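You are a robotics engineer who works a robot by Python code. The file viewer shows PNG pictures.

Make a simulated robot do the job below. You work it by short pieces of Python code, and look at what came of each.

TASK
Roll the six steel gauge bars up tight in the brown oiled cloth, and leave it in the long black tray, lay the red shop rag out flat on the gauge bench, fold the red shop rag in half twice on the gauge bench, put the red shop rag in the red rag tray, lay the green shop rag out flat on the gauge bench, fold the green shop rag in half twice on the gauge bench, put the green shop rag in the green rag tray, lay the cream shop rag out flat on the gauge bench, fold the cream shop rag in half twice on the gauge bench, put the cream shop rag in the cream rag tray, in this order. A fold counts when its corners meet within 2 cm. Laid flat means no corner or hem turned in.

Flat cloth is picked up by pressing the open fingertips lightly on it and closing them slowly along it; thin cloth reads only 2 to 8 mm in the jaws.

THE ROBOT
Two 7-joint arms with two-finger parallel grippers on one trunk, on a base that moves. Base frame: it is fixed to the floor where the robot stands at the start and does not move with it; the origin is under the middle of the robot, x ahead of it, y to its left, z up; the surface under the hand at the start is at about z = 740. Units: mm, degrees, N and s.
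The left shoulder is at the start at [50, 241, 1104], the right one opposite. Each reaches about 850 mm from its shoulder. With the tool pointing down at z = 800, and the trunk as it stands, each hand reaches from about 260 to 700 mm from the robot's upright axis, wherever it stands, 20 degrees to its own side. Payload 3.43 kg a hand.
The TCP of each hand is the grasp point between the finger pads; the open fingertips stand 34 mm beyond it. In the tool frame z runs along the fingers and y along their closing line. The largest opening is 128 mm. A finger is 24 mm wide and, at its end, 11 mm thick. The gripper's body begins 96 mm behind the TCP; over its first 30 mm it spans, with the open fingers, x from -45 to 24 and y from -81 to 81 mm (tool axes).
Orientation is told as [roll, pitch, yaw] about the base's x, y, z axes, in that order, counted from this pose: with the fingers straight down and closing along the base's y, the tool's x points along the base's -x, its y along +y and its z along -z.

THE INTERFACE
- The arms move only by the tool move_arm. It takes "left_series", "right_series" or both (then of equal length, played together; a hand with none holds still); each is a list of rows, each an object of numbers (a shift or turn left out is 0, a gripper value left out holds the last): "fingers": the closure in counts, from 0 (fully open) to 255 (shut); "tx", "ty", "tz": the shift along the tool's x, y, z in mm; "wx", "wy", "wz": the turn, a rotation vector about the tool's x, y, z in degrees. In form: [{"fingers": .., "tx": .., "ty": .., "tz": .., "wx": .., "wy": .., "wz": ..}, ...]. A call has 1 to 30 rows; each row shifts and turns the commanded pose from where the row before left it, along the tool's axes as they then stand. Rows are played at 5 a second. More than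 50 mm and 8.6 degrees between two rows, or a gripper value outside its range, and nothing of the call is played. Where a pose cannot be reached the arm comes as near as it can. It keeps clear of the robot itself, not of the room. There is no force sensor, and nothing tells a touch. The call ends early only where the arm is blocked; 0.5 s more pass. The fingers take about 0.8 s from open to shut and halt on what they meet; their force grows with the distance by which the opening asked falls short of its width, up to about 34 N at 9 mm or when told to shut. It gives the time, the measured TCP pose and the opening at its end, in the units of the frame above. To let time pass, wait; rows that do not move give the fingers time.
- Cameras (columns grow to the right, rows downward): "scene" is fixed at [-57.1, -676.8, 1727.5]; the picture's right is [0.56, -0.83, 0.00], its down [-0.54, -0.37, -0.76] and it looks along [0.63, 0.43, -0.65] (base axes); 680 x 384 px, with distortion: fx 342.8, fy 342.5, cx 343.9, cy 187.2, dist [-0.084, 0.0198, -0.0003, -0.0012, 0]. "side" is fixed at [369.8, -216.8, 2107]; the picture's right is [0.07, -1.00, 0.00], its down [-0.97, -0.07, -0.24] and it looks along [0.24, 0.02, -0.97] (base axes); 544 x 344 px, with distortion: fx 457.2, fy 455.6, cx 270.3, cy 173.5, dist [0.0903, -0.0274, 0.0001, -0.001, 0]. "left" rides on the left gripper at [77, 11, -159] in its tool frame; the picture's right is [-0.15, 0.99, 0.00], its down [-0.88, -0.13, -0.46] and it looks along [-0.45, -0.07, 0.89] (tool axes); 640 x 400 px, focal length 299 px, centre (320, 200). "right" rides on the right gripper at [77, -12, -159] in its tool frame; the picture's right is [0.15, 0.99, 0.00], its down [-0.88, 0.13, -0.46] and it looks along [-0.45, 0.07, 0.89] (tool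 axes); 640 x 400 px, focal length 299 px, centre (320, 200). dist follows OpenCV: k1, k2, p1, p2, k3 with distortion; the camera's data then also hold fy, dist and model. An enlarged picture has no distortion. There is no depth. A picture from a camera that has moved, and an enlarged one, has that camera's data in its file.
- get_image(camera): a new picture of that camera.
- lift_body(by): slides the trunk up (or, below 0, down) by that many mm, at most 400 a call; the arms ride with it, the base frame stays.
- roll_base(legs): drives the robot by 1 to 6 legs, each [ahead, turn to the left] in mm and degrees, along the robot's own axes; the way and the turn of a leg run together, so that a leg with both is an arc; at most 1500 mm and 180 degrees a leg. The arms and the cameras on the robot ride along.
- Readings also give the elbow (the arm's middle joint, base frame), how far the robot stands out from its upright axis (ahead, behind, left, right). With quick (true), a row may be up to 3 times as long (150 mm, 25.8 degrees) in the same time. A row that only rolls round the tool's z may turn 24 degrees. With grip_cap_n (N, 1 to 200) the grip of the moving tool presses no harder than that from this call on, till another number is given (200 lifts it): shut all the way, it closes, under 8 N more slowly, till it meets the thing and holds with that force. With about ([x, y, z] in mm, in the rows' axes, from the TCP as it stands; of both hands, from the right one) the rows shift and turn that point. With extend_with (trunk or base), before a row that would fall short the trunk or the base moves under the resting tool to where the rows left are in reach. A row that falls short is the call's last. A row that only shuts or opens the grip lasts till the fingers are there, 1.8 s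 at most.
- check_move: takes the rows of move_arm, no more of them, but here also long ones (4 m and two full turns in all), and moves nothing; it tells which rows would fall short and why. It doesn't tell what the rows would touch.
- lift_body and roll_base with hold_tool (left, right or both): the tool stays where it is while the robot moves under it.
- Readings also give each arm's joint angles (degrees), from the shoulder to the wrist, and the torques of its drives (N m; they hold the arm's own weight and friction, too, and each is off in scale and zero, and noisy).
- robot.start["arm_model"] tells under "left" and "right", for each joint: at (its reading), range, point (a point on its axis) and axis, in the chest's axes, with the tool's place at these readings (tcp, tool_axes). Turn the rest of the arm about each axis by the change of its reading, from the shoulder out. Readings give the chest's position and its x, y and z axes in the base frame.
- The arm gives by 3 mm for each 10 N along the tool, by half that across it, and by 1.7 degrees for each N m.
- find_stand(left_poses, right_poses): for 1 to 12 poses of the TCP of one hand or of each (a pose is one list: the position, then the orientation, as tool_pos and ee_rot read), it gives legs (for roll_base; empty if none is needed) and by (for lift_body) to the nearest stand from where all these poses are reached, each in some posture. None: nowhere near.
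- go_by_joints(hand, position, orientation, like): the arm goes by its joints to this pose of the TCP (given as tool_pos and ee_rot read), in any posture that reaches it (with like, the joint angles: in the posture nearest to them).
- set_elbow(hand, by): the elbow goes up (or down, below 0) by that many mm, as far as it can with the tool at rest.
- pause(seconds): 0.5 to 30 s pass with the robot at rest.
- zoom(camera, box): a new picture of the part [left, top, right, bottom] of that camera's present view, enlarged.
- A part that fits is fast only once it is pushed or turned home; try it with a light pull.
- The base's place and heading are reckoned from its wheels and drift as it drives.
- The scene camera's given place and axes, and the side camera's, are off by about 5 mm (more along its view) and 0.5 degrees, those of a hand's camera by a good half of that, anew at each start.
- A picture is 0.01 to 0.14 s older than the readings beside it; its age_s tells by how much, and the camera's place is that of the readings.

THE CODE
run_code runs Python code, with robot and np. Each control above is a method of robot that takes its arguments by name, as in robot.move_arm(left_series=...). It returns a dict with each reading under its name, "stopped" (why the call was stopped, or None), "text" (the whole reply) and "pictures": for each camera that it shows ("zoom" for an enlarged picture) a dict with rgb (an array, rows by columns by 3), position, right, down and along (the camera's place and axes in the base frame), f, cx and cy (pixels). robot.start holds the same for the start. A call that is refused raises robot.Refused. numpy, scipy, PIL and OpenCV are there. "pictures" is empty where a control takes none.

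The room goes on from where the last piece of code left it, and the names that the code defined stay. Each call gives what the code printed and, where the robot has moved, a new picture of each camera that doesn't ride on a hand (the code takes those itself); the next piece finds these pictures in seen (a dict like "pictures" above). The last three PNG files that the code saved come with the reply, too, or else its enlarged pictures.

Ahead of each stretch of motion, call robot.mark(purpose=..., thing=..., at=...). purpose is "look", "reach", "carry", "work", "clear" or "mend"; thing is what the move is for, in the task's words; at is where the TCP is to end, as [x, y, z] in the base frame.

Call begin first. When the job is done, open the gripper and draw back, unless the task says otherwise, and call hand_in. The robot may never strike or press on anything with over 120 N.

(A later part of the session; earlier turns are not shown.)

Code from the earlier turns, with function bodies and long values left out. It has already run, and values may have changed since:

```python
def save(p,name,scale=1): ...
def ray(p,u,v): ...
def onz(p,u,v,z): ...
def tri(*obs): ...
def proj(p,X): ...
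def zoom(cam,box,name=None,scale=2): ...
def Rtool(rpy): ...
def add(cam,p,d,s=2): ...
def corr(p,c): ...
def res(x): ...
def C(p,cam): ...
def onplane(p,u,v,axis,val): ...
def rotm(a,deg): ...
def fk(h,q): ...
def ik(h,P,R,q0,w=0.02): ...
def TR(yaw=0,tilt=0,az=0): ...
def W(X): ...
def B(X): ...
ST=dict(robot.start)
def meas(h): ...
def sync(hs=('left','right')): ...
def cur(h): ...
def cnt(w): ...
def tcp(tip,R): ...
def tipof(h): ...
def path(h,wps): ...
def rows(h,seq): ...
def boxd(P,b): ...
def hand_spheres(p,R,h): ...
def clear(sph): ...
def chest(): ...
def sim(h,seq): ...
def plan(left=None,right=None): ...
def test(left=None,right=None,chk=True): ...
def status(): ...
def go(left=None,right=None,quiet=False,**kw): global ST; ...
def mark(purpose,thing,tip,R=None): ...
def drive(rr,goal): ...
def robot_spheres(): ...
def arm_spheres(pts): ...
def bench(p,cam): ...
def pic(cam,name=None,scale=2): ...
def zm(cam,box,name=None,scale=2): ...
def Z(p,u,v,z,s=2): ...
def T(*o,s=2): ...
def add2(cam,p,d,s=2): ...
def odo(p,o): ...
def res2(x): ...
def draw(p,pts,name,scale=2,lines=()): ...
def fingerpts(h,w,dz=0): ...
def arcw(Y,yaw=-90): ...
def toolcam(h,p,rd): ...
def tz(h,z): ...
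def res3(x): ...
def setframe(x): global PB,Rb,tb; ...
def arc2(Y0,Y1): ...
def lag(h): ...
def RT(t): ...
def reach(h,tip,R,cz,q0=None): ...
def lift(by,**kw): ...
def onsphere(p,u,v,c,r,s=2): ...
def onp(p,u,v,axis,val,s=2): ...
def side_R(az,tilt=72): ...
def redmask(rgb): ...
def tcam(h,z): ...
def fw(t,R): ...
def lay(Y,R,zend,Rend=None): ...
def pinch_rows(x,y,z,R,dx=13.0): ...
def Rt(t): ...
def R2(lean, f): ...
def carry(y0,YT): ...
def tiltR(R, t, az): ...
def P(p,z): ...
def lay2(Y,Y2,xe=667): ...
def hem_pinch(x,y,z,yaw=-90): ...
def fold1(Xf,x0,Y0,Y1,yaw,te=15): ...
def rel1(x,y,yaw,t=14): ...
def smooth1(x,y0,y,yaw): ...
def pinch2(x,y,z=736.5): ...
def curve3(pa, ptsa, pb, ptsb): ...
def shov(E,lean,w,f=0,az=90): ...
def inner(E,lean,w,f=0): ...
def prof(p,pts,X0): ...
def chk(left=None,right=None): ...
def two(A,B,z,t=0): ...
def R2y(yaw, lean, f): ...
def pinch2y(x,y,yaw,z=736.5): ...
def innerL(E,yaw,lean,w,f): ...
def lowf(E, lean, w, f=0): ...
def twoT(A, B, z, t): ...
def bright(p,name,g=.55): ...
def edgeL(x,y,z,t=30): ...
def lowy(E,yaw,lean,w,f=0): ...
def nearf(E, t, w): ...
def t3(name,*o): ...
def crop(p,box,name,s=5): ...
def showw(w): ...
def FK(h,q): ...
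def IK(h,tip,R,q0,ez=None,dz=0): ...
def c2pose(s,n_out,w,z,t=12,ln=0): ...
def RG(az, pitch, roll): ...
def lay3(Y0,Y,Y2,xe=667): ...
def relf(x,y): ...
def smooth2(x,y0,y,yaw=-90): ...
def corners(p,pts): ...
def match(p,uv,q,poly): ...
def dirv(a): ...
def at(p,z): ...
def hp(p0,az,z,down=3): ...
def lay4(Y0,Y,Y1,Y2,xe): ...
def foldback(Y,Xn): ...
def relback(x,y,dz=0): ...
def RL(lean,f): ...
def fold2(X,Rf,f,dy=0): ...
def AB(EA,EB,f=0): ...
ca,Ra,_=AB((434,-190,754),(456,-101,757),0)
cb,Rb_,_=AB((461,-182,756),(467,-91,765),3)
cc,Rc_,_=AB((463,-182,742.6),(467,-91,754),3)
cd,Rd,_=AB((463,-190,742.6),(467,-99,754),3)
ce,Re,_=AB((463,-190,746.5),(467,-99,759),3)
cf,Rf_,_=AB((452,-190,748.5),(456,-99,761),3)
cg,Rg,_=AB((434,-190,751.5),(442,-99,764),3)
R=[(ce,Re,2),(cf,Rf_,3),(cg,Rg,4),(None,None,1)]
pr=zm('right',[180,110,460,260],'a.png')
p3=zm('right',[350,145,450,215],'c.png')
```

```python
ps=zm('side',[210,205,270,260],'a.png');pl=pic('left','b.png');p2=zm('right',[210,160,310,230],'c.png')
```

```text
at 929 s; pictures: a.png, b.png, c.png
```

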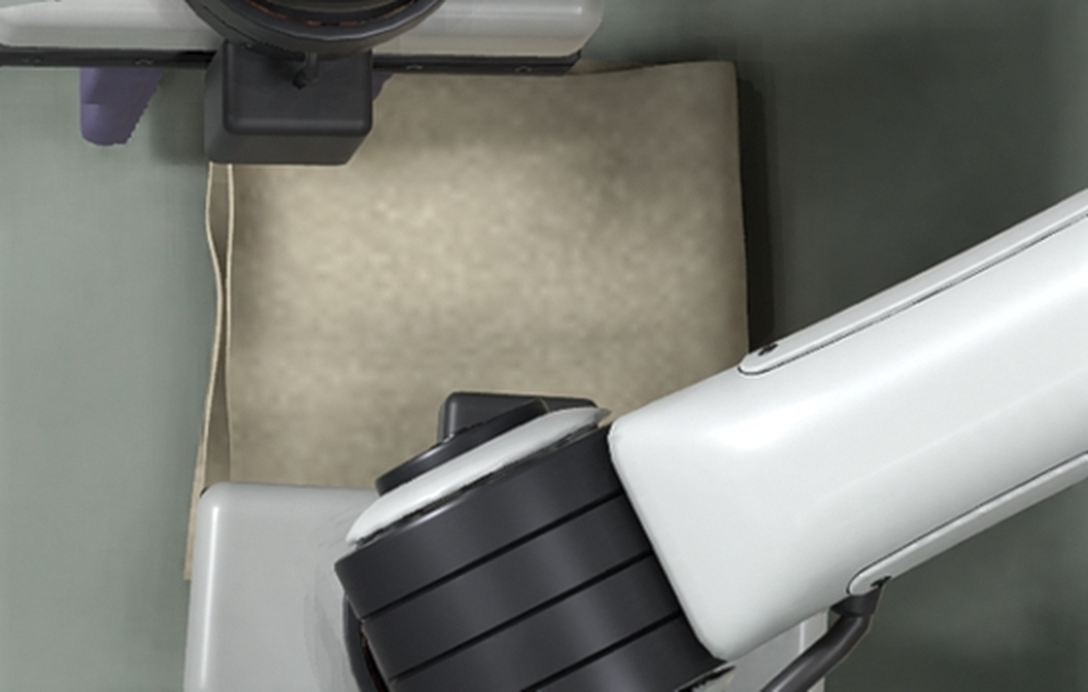

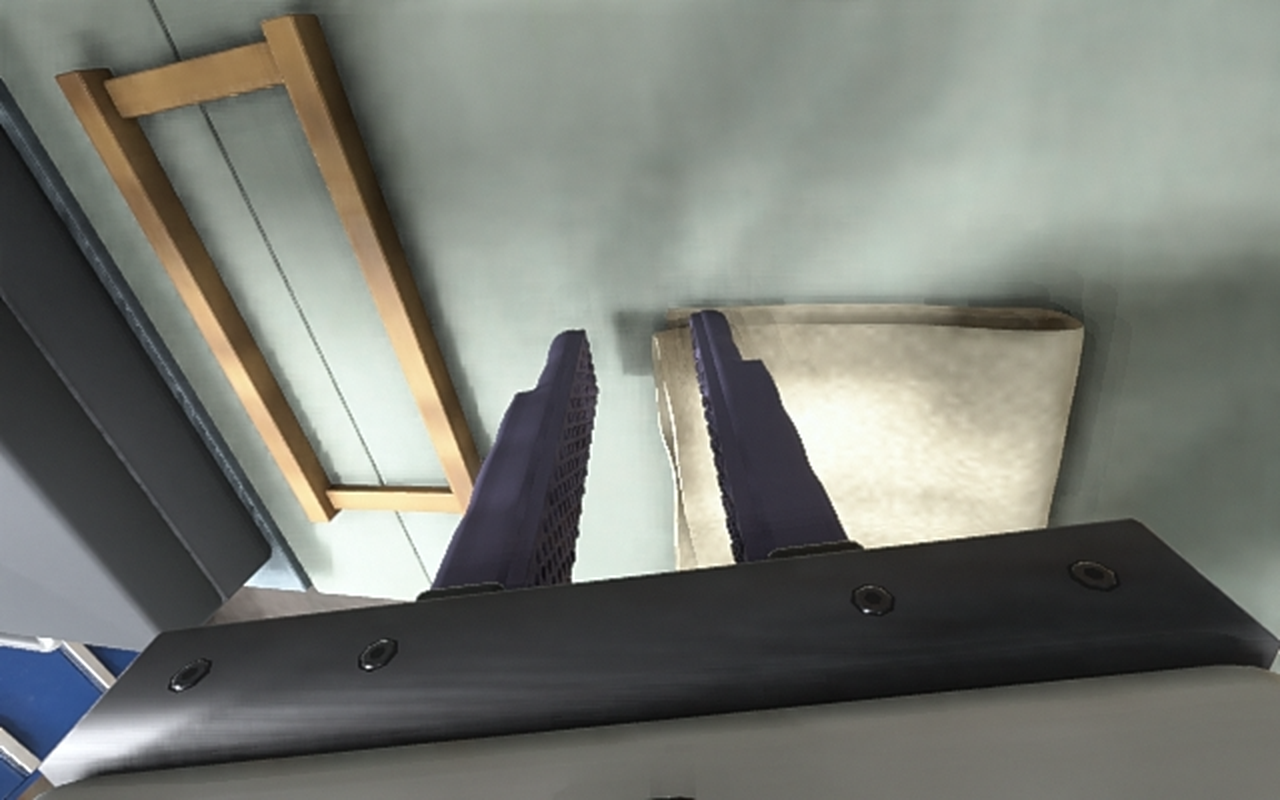

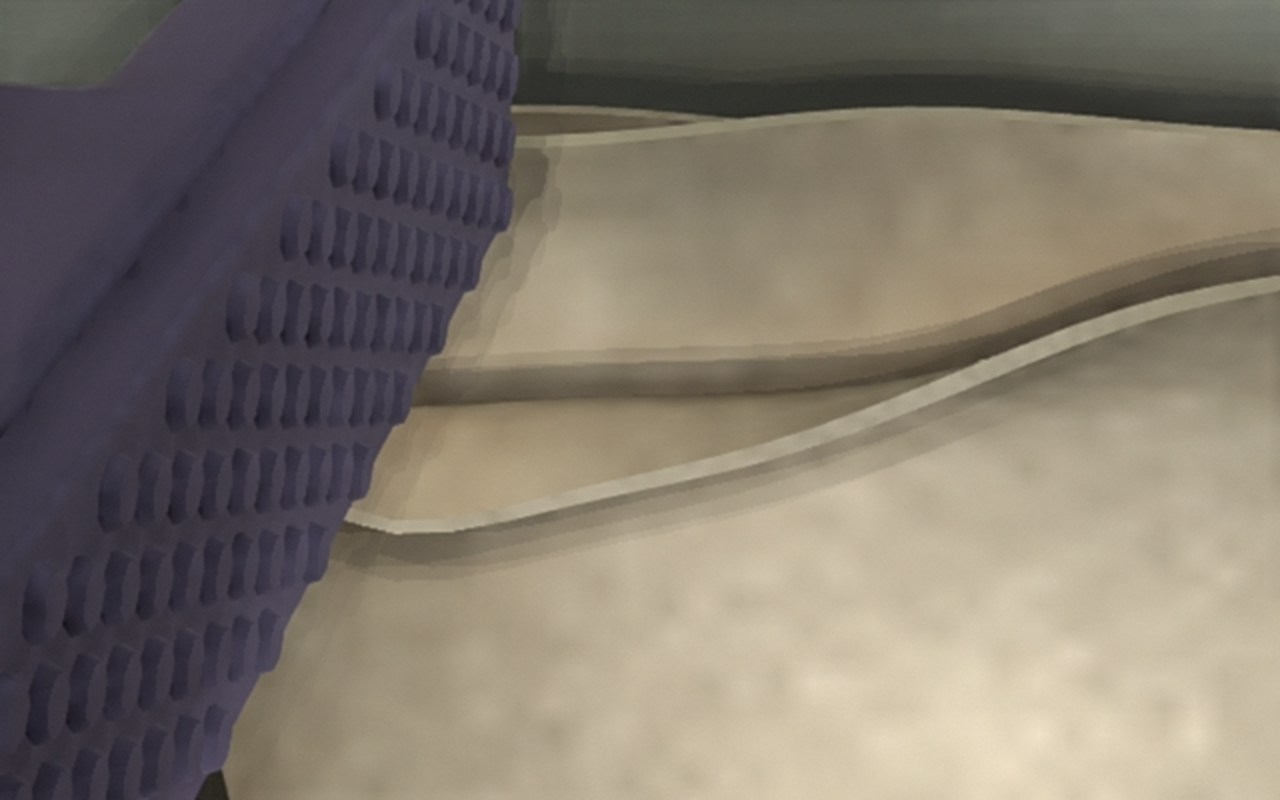

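```python
for z in (754,758,762,766): corners(p2,{'top':(400,528,z),'top2':(700,472,z),'top3':(1000,358,z-4)})
corners(p2,{'base':(420,405,749),'base2':(800,390,749),'L3':(600,142,747),'L2':(600,108,742)})
corners(pr,{'spine':(200,597,747),'spine2':(228,785,747),'L4 hem':(938,520,750),'L3 hem':(967,570,748)})
corners(ps,{'L2/3':(186,578,745),'L4':(230,480,750),'spine':(748,340,748),'spine far':(735,63,748)})
```

```text
top [ 470.6 -199.5  754. ] top2 [ 466.7 -180.8  754. ] top3 [ 460.8 -161.8  750. ] 
top [ 468.1 -198.9  758. ] top2 [ 464.3 -180.6  758. ] top3 [ 458.6 -162.   754. ] 
top [ 465.6 -198.4  762. ] top2 [ 461.9 -180.4  762. ] top3 [ 456.4 -162.2  758. ] 
top [ 463.1 -197.8  766. ] top2 [ 459.5 -180.2  766. ] top3 [ 454.1 -162.4  762. ] 
base [ 464.5 -198.3  749. ] base2 [ 463.6 -174.5  749. ] L3 [ 447.  -186.5  747. ] L2 [ 447.1 -186.8  742. ] 
spine [ 494.8 -213.4  747. ] spine2 [ 537.8 -212.5  747. ] L4 hem [479.6 -86.7 750. ] L3 hem [491.8 -78.3 748. ] 
L2/3 [455.2 -77.3 745. ] L4 [477.4 -88.5 750. ] spine [ 506.2 -212.   748. ] spine far [ 573.1 -210.8  748. ]
at 929 s; pictures: none, as the robot has not moved
```

```python
L=[((568,-86,762),RL(-12,-3),2),((548,-88,761),RL(-9,-3),2),((544,-73,753),RL(-7,-3),3),((544,-71.5,745.5),RL(-6,-3),2),(None,None,1),((544,-71.5,775),RL(-6,-3),3),((535,-20,830),RL(-3,0),4),((520,40,850),RL(0,3),4)]
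ch,Rh,_=AB((436,-188,772),(442,-97,784),3)
ci,Ri,_=AB((486,-183,772),(490,-92,784),3)
R=[(None,None,10),(ch,Rh,3),(None,None,2),(ci,Ri,6)]
test(L,R)
```

```text
sim left ik err 0.0 clearance (42, 'shelf', 9, 19) q end [  85.   71.  -99.  130.   77.  -79. -119.] j4 100.0 130.0 |j6| 86.0 |j7| 119.0
 sim right ik err 0.0 clearance (54, 'shelf', 19, 16) q end [  81.   -1. -107.  100. -108.   69.  -72.] j4 100.0 107.0 |j6| 71.0 |j7| 72.0
  left 21 rows, max step 23.1 mm 1.5 deg
  right 21 rows, max step 11.5 mm 0.4 deg
  hand-hand gap (37, 17)
   every row is in reach
at 929 s; pictures: scene, side
```

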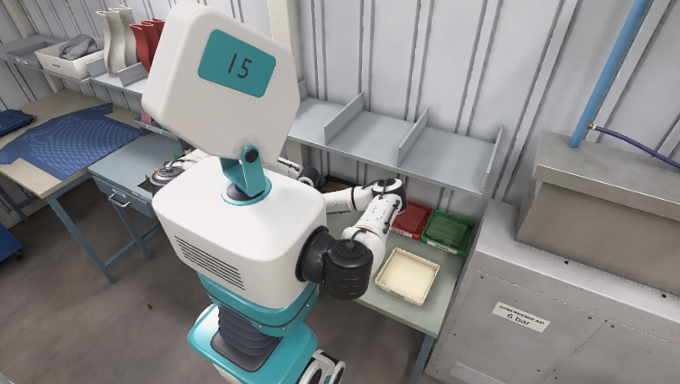

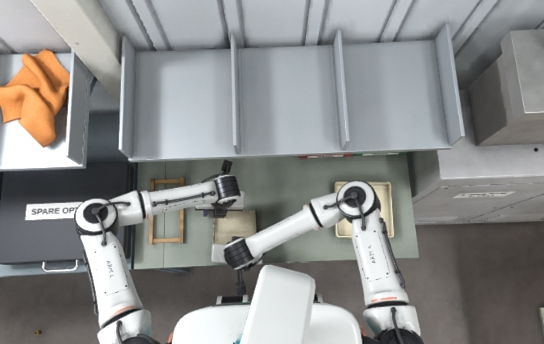

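```python
mark('work','cream shop rag',(544,-71.5,745.5),RL(-6,-3))
go(L[:5],None,quiet=True)
mark('mend','cream shop rag',ci,Ri)
go(L[5:],[(ch,Rh,3),(None,None,2),(ci,Ri,6)])
pr=zm('right',[180,90,460,260],'a.png');pl=pic('left','b.png');ps=zm('side',[210,205,270,260],'c.png')
```

```text
t 933.6
left tip [521.1  42.3 851.9] err [0.9 2.  1.9] 0.6deg w 34.0 elbow [ 344.  283. 1171.] q [  85.   71.  -99.  130.   77.  -80. -119.]
right tip [ 490.  -137.7  777.7] err [ 2.1 -0.1 -0.3] 0.5deg w 92.5 elbow [ 524. -455. 1128.] q [  81.   -2. -107.   99. -107.   69.  -72.]
at 934 s; pictures: scene, side, a.png, b.png, c.png
```

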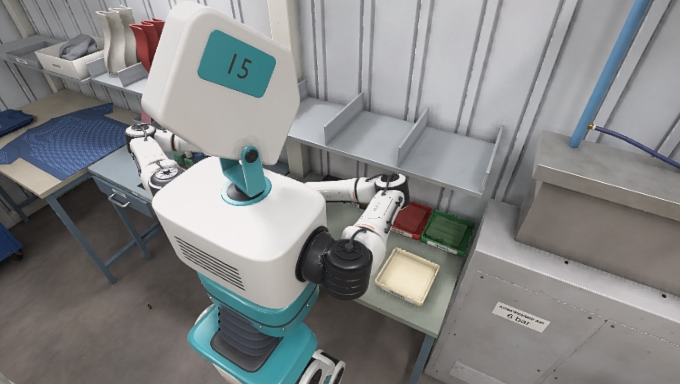

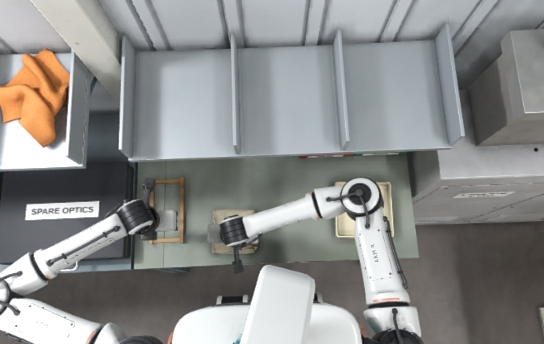

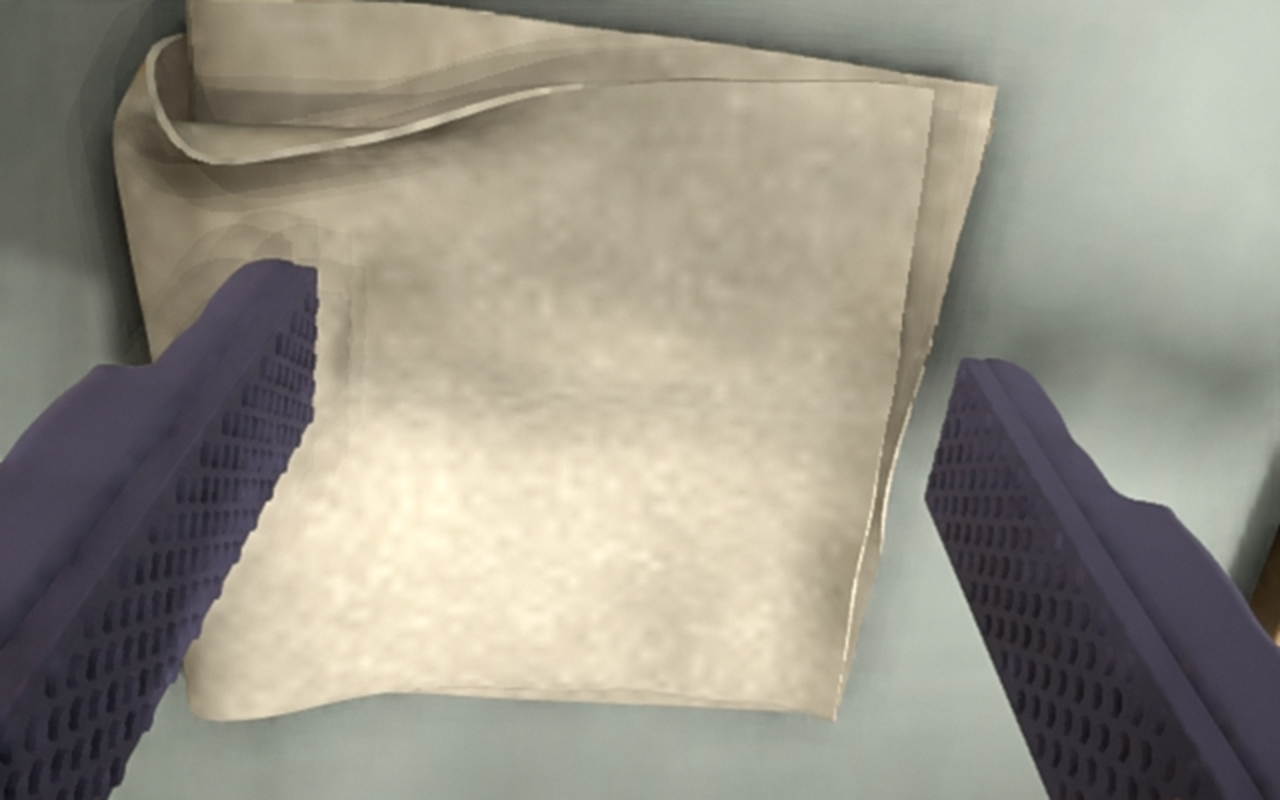

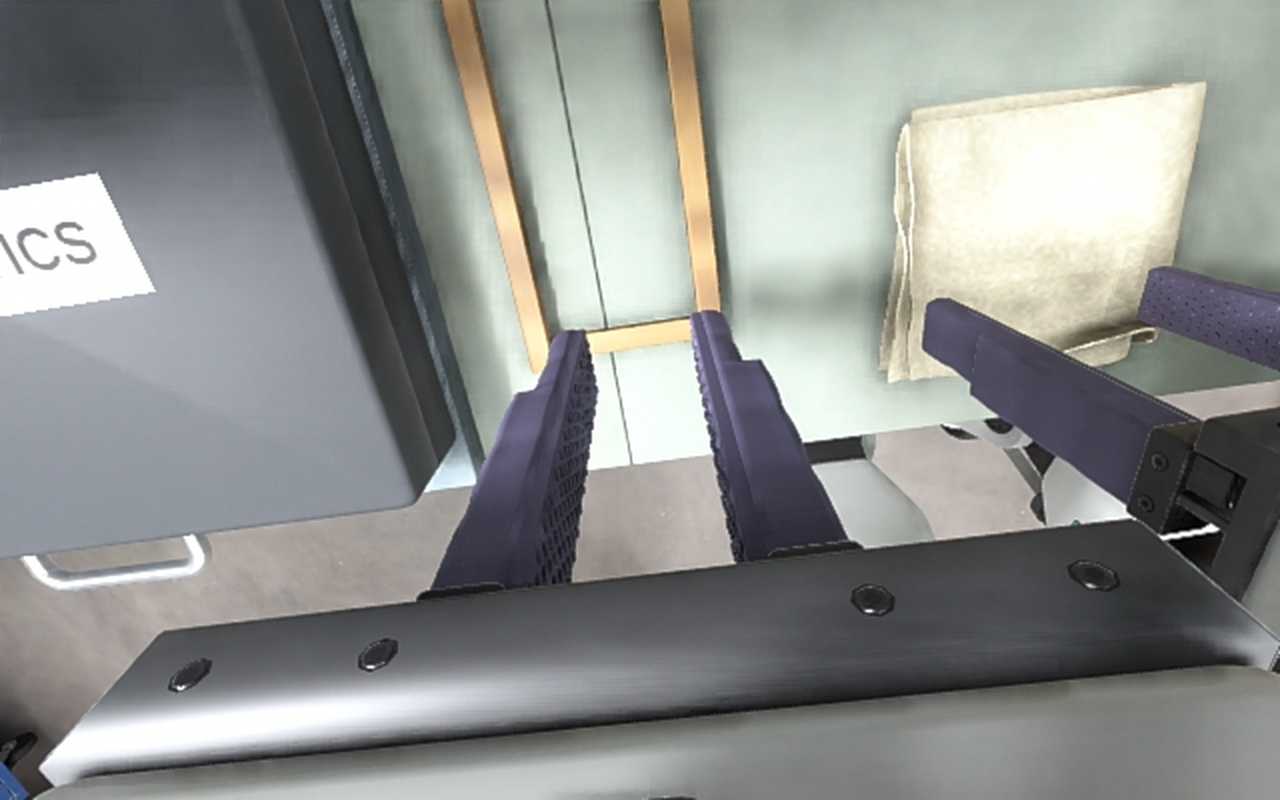

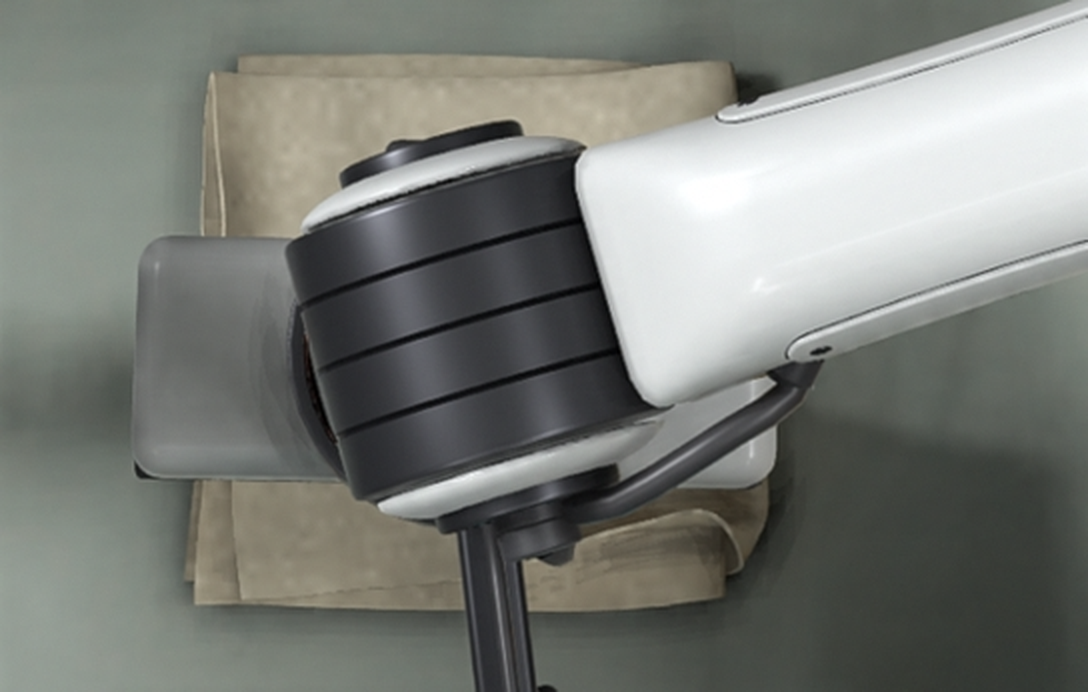

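```python
t3('cuff top',(pr,215,163),(ps,715,511))
t3('L4',(pr,934,91),(ps,240,600));t3('L3',(pr,997,87),(ps,194,604));t3('L3',(pr,997,87),(pl,889,382))
corners(ps,{'L2':(184,581,743),'L3':(194,604,746),'L4':(240,600,748),'farLow':(239,56,742),'farUp':(210,72,750),'inner':(724,597,746),'outer':(741,570,746),'outer2':(770,500,748)})
corners(pr,{'outer':(115,130,748),'cuffbase':(200,124,749),'cuffbase2':(330,127,749)})
```

```text
cuff top [ 466.8 -201.7  756.7] [2.3 2.3]
L4 [449.5 -91.7 755.4] [0.9 0.9]
L3 [449.2 -80.2 751.3] [0.7 0.7]
L3 [449.8 -79.4 749.4] [0.5 0.5]
L2 [454.7 -76.6 743. ] L3 [449.  -79.3 746. ] L4 [449.3 -90.4 748. ] farLow [580.3 -90.4 742. ] farUp [575.3 -84.3 750. ] inner [ 446.  -204.5  746. ] outer [ 452.1 -208.7  746. ] outer2 [ 468.1 -216.1  748. ] 
outer [ 467.  -215.7  748. ] cuffbase [ 464.9 -203.1  749. ] cuffbase2 [ 464.  -183.8  749. ]
at 934 s; pictures: none, as the robot has not moved
```

```python
def AA(x,y,z,f=2,dz=12): return AB((x,y,z),(x+3,y+91.5,z+dz),f)[:2]
R=[(*AA(483,-188,754),3),(*AA(470,-188,751),3),(*AA(457,-188,749.5),3),(*AA(455,-188,743.5),2),(None,None,1)]
test(None,R)
mark('mend','cream shop rag',*AA(455,-188,743.5))
go(None,R)
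pr=zm('right',[180,110,460,280],'a.png');pl=zm('left',[420,120,620,220],'b.png');ps=zm('side',[210,205,270,260],'c.png')
```

```text
sim right ik err 0.0 clearance (54, 'shelf', 19, 0) q end [  77.   -2. -111.  102. -112.   67.  -68.] j4 99.0 102.0 |j6| 68.0 |j7| 74.0
  right 12 rows, max step 8.0 mm 0.4 deg
  hand-hand gap (58, 0)
   every row is in reach
t 936.3
left tip [520.9  42.  852.1] err [0.8 1.7 2.1] 0.6deg w 34.0 elbow [ 342.  287. 1171.] q [  85.   71.  -99.  130.   77.  -80. -119.]
right tip [ 459.9 -142.9  750.7] err [ 3.4 -0.4  1.3] 0.5deg w 92.1 elbow [ 519. -453. 1108.] q [  78.   -2. -111.  101. -111.   67.  -69.]
at 936 s; pictures: scene, side, a.png, b.png, c.png
```

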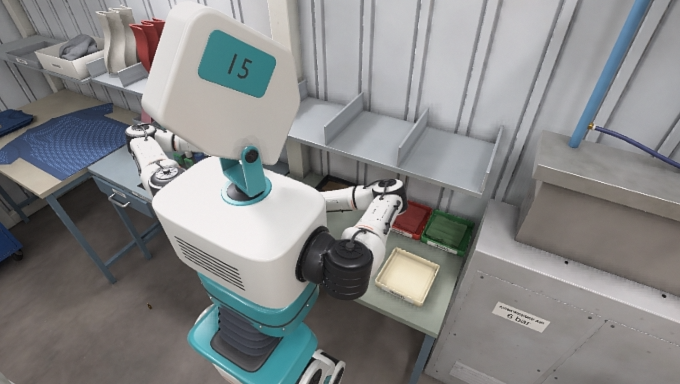

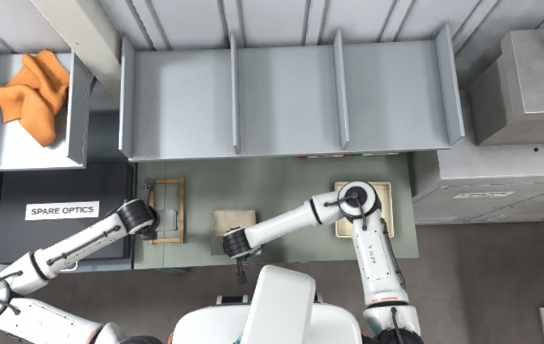

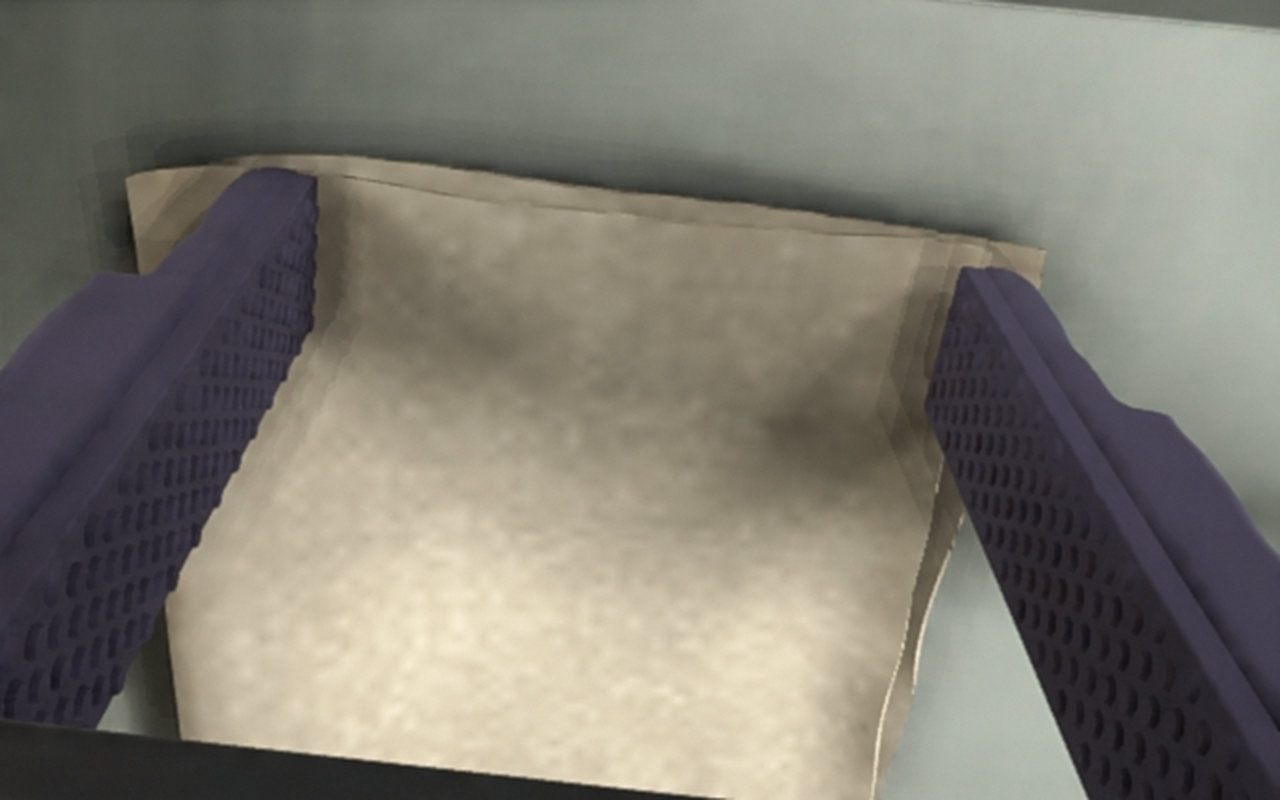

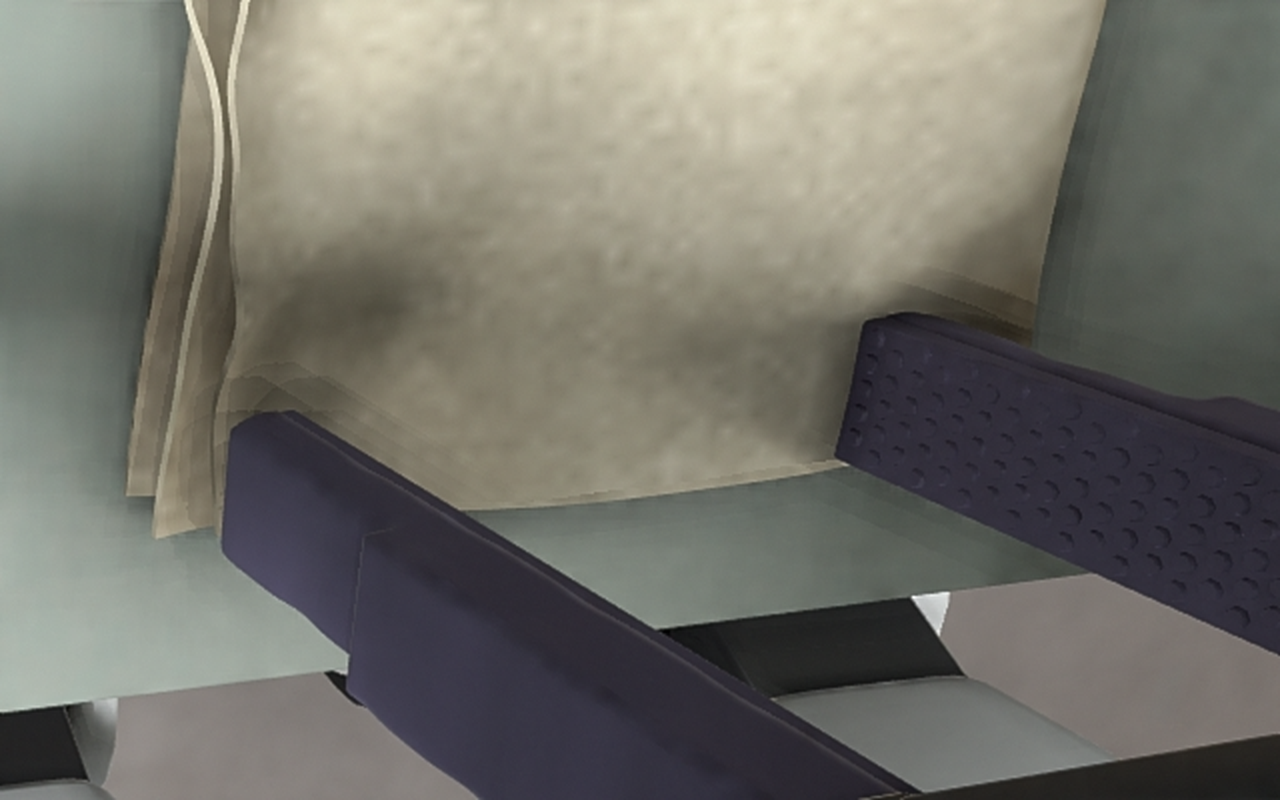

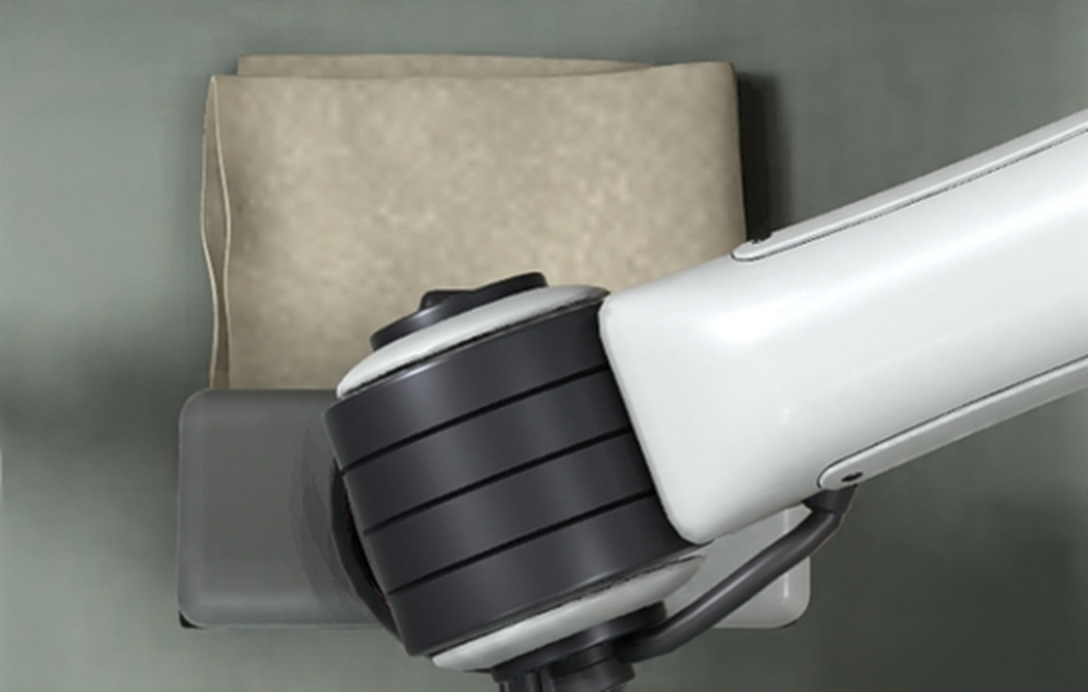

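```python
p3=zm('right',[370,140,430,185],'a.png');p4=zm('left',[425,170,470,205],'b.png')
corners(pr,{'L3':(1046,249,748),'L4':(988,241,749),'outer':(127,178,746)})
corners(pl,{'L2':(127,496,744),'L3':(154,539,748),'L4':(220,535,749)})
```

```text
L3 [450.2 -77.3 748. ] L4 [449.2 -87.5 749. ] outer [ 449.9 -214.6  746. ] 
L2 [454.5 -76.2 744. ] L3 [447.8 -79.3 748. ] L4 [447.4 -89.7 749. ]
at 936 s; pictures: a.png, b.png
```

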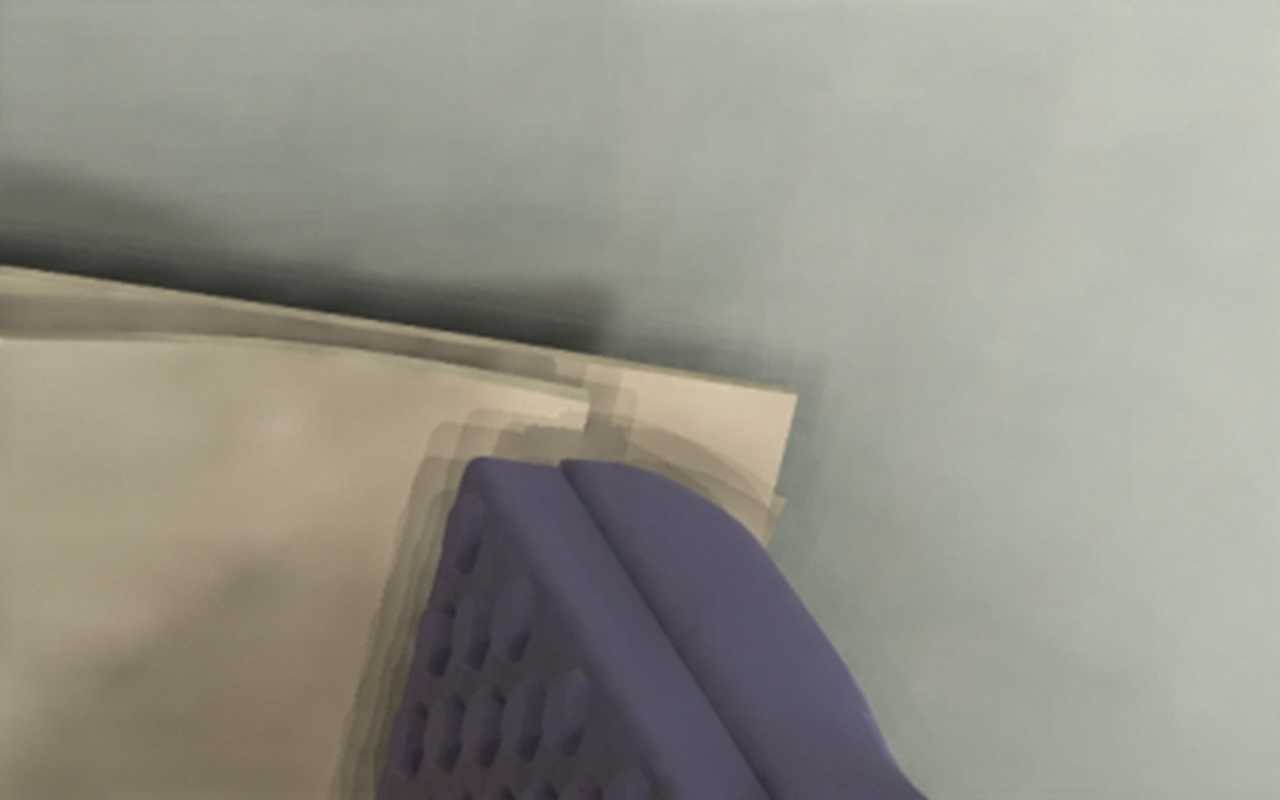

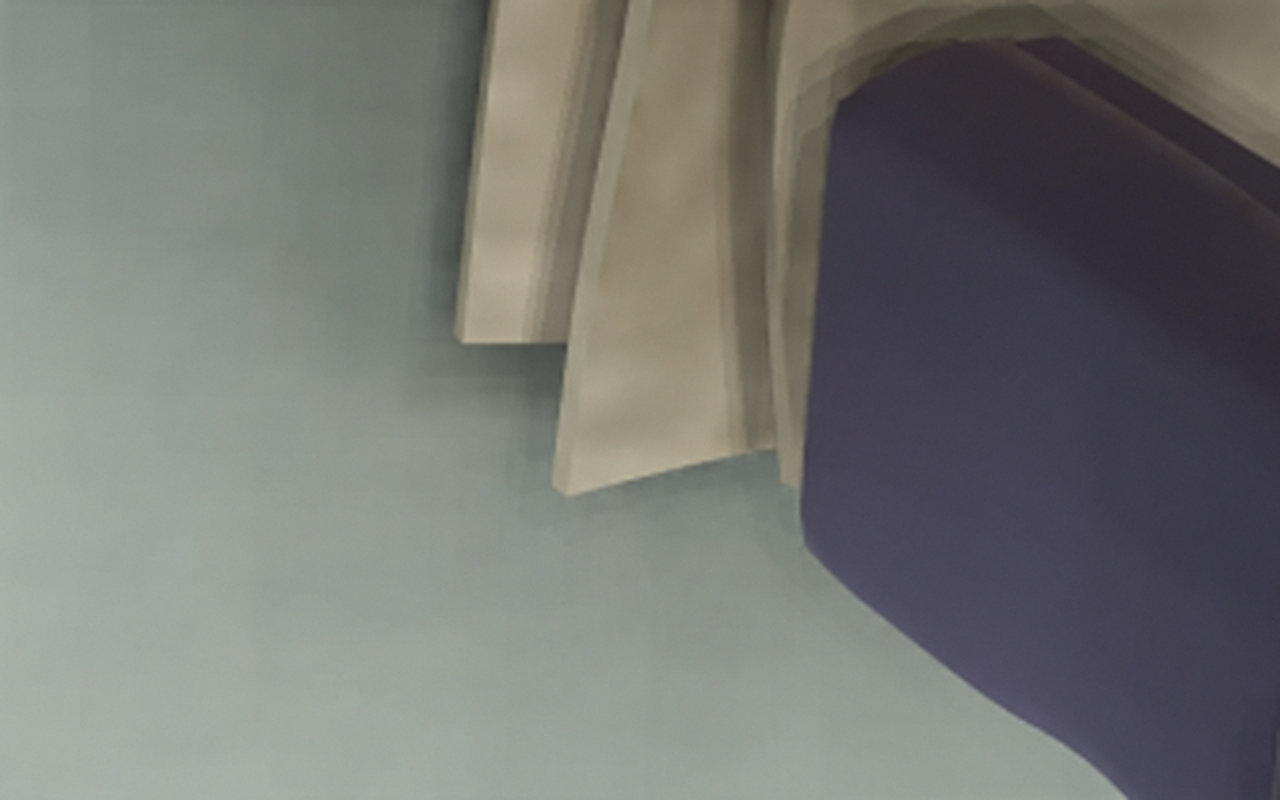

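```python
R=[(*AA(455,-188,768),3),((485,-170,790),R2(-3,1),3,[75,55,42]),((514,-204,772),R2(-1,0),4,42)]
test(None,R)
mark('reach','cream shop rag',(514,-204,772),R2(-1,0))
go(None,R)
r=robot.pause(seconds=2.0);ST.update(r)
pr=pic('right','a.png');pl=zm('left',[420,30,620,210],'b.png');ps=zm('side',[205,205,270,260],'c.png')
```

```text
sim right ik err 0.0 clearance (52, 'shelf', 19, 4) q end [  82.    5. -108.   99. -101.   72.  -84.] j4 99.0 104.0 |j6| 73.0 |j7| 84.0
  right 10 rows, max step 17.3 mm 1.6 deg
  hand-hand gap (63, 3)
   every row is in reach
t 938.6
left tip [521.   42.1 852. ] err [0.9 1.8 2. ] 0.6deg w 34.0 elbow [ 342.  287. 1171.] q [  85.   71.  -99.  130.   77.  -80. -119.]
right tip [ 516.  -206.   771.4] err [ 2.  -1.7 -0.6] 0.4deg w 42.2 elbow [ 524. -495. 1138.] q [  82.    6. -108.   98. -101.   72.  -84.]
at 941 s; pictures: scene, side, a.png, b.png, c.png
```

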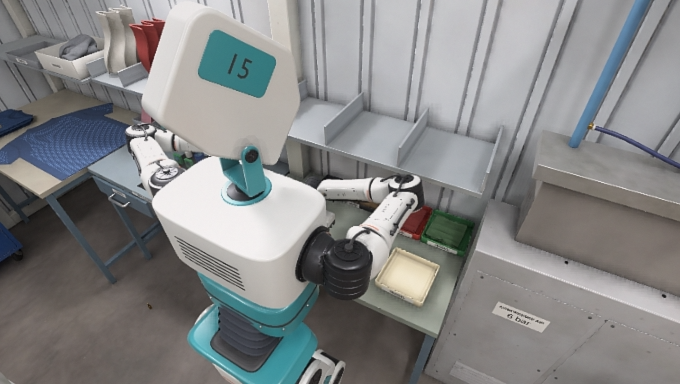

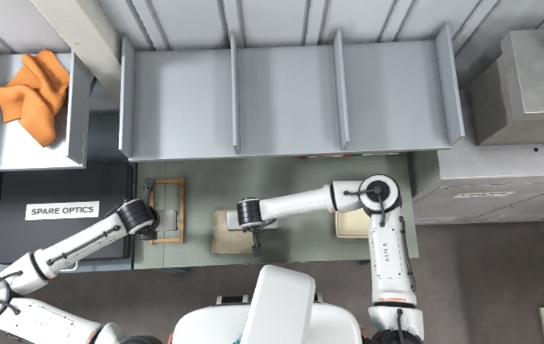

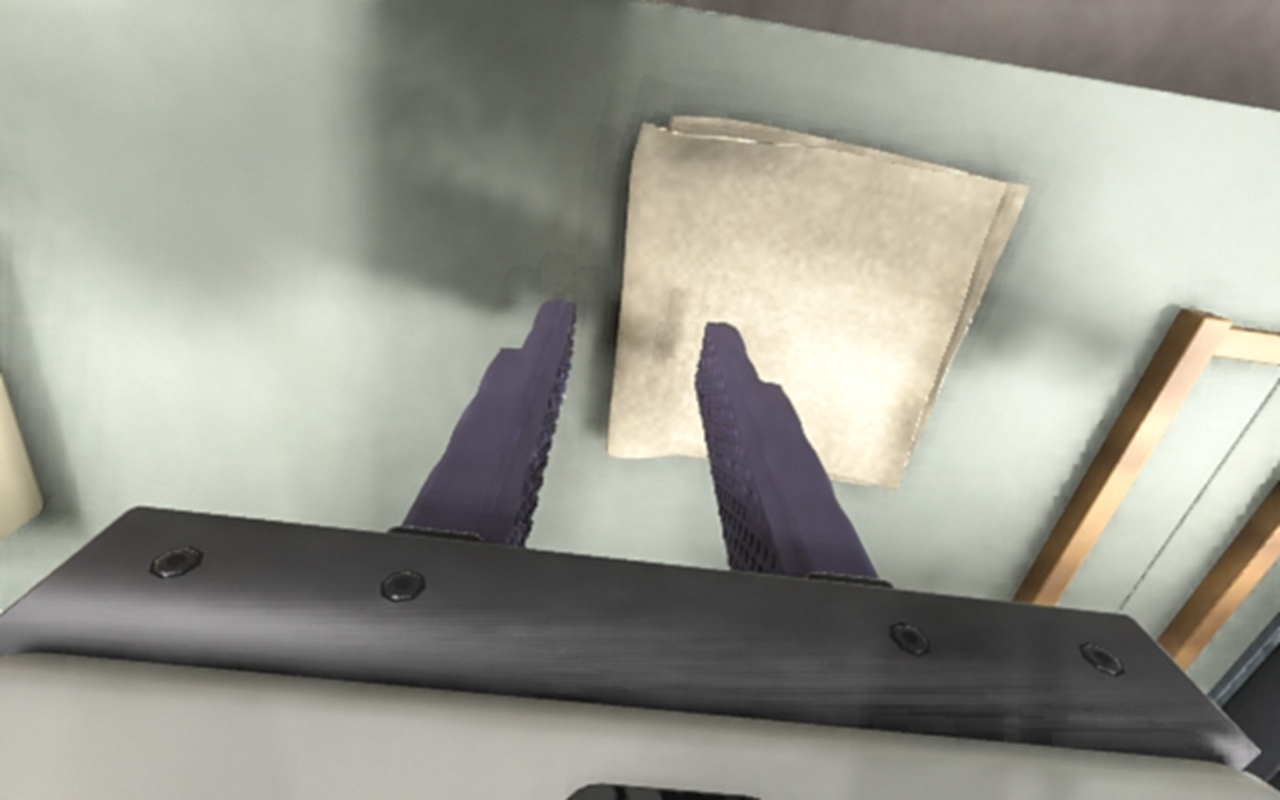

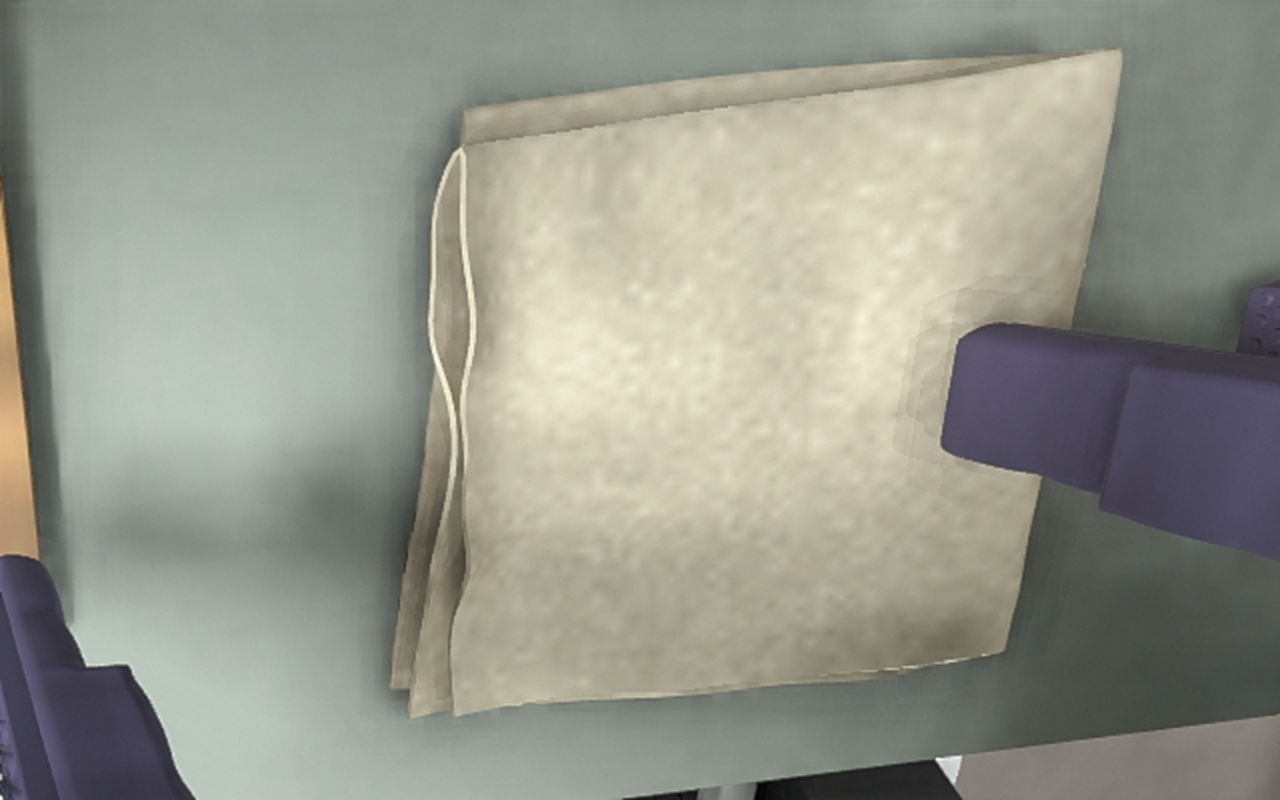

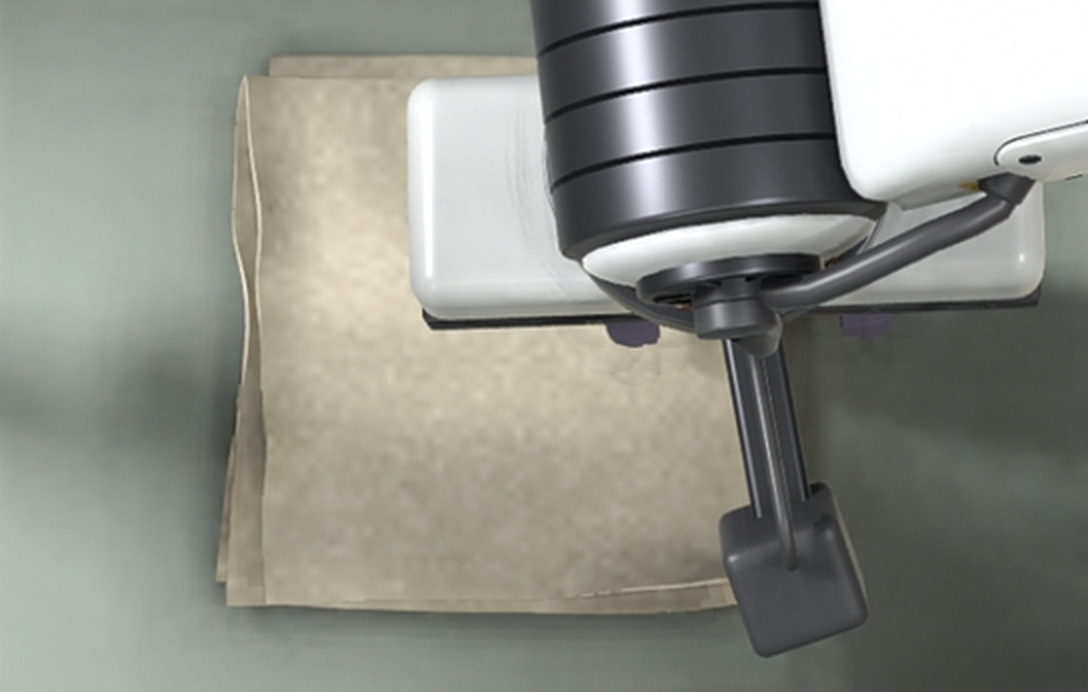

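```python
t3('L2',(pl,390,688),(ps,216,581));t3('L3',(pl,409,717),(ps,227,605));t3('L4',(pl,455,715),(ps,266,602))
t3('farUp',(pl,461,148),(ps,245,75));t3('farLow',(pl,463,110),(ps,272,57))
t3('spine near',(pl,1005,652),(pr,643,124));t3('spine far',(pl,1121,50),(pr,608,455))
corners(pr,{'near':(643,124,747),'inner':(672,118,746),'mid':(620,300,748),'far':(608,450,748),'L3':(1030,187,748),'L4':(1008,183,750)})
p2=zm('right',[300,45,380,95],'a.png');pt=zm('side',[325,175,405,245],'b.png')
```

```text
L2 [454.6 -76.5 743.3] [0.2 0.2]
L3 [448.4 -79.6 747.8] [0.3 0.3]
L4 [448.6 -89.2 750.6] [0.2 0.2]
farUp [573.4 -85.6 755.1] [0.5 0.5]
farLow [579.8 -90.7 742.5] [0.4 0.4]
spine near [ 448.4 -211.2  753.6] [1. 1.]
spine far [ 571.8 -207.4  757.1] [0.9 0.9]
near [ 449.5 -211.6  747. ] inner [ 446.4 -202.3  746. ] mid [ 509.9 -211.3  748. ] far [ 576.  -207.8  748. ] L3 [449.8 -76.2 748. ] L4 [449.5 -85.6 750. ]
at 941 s; pictures: a.png, b.png
```

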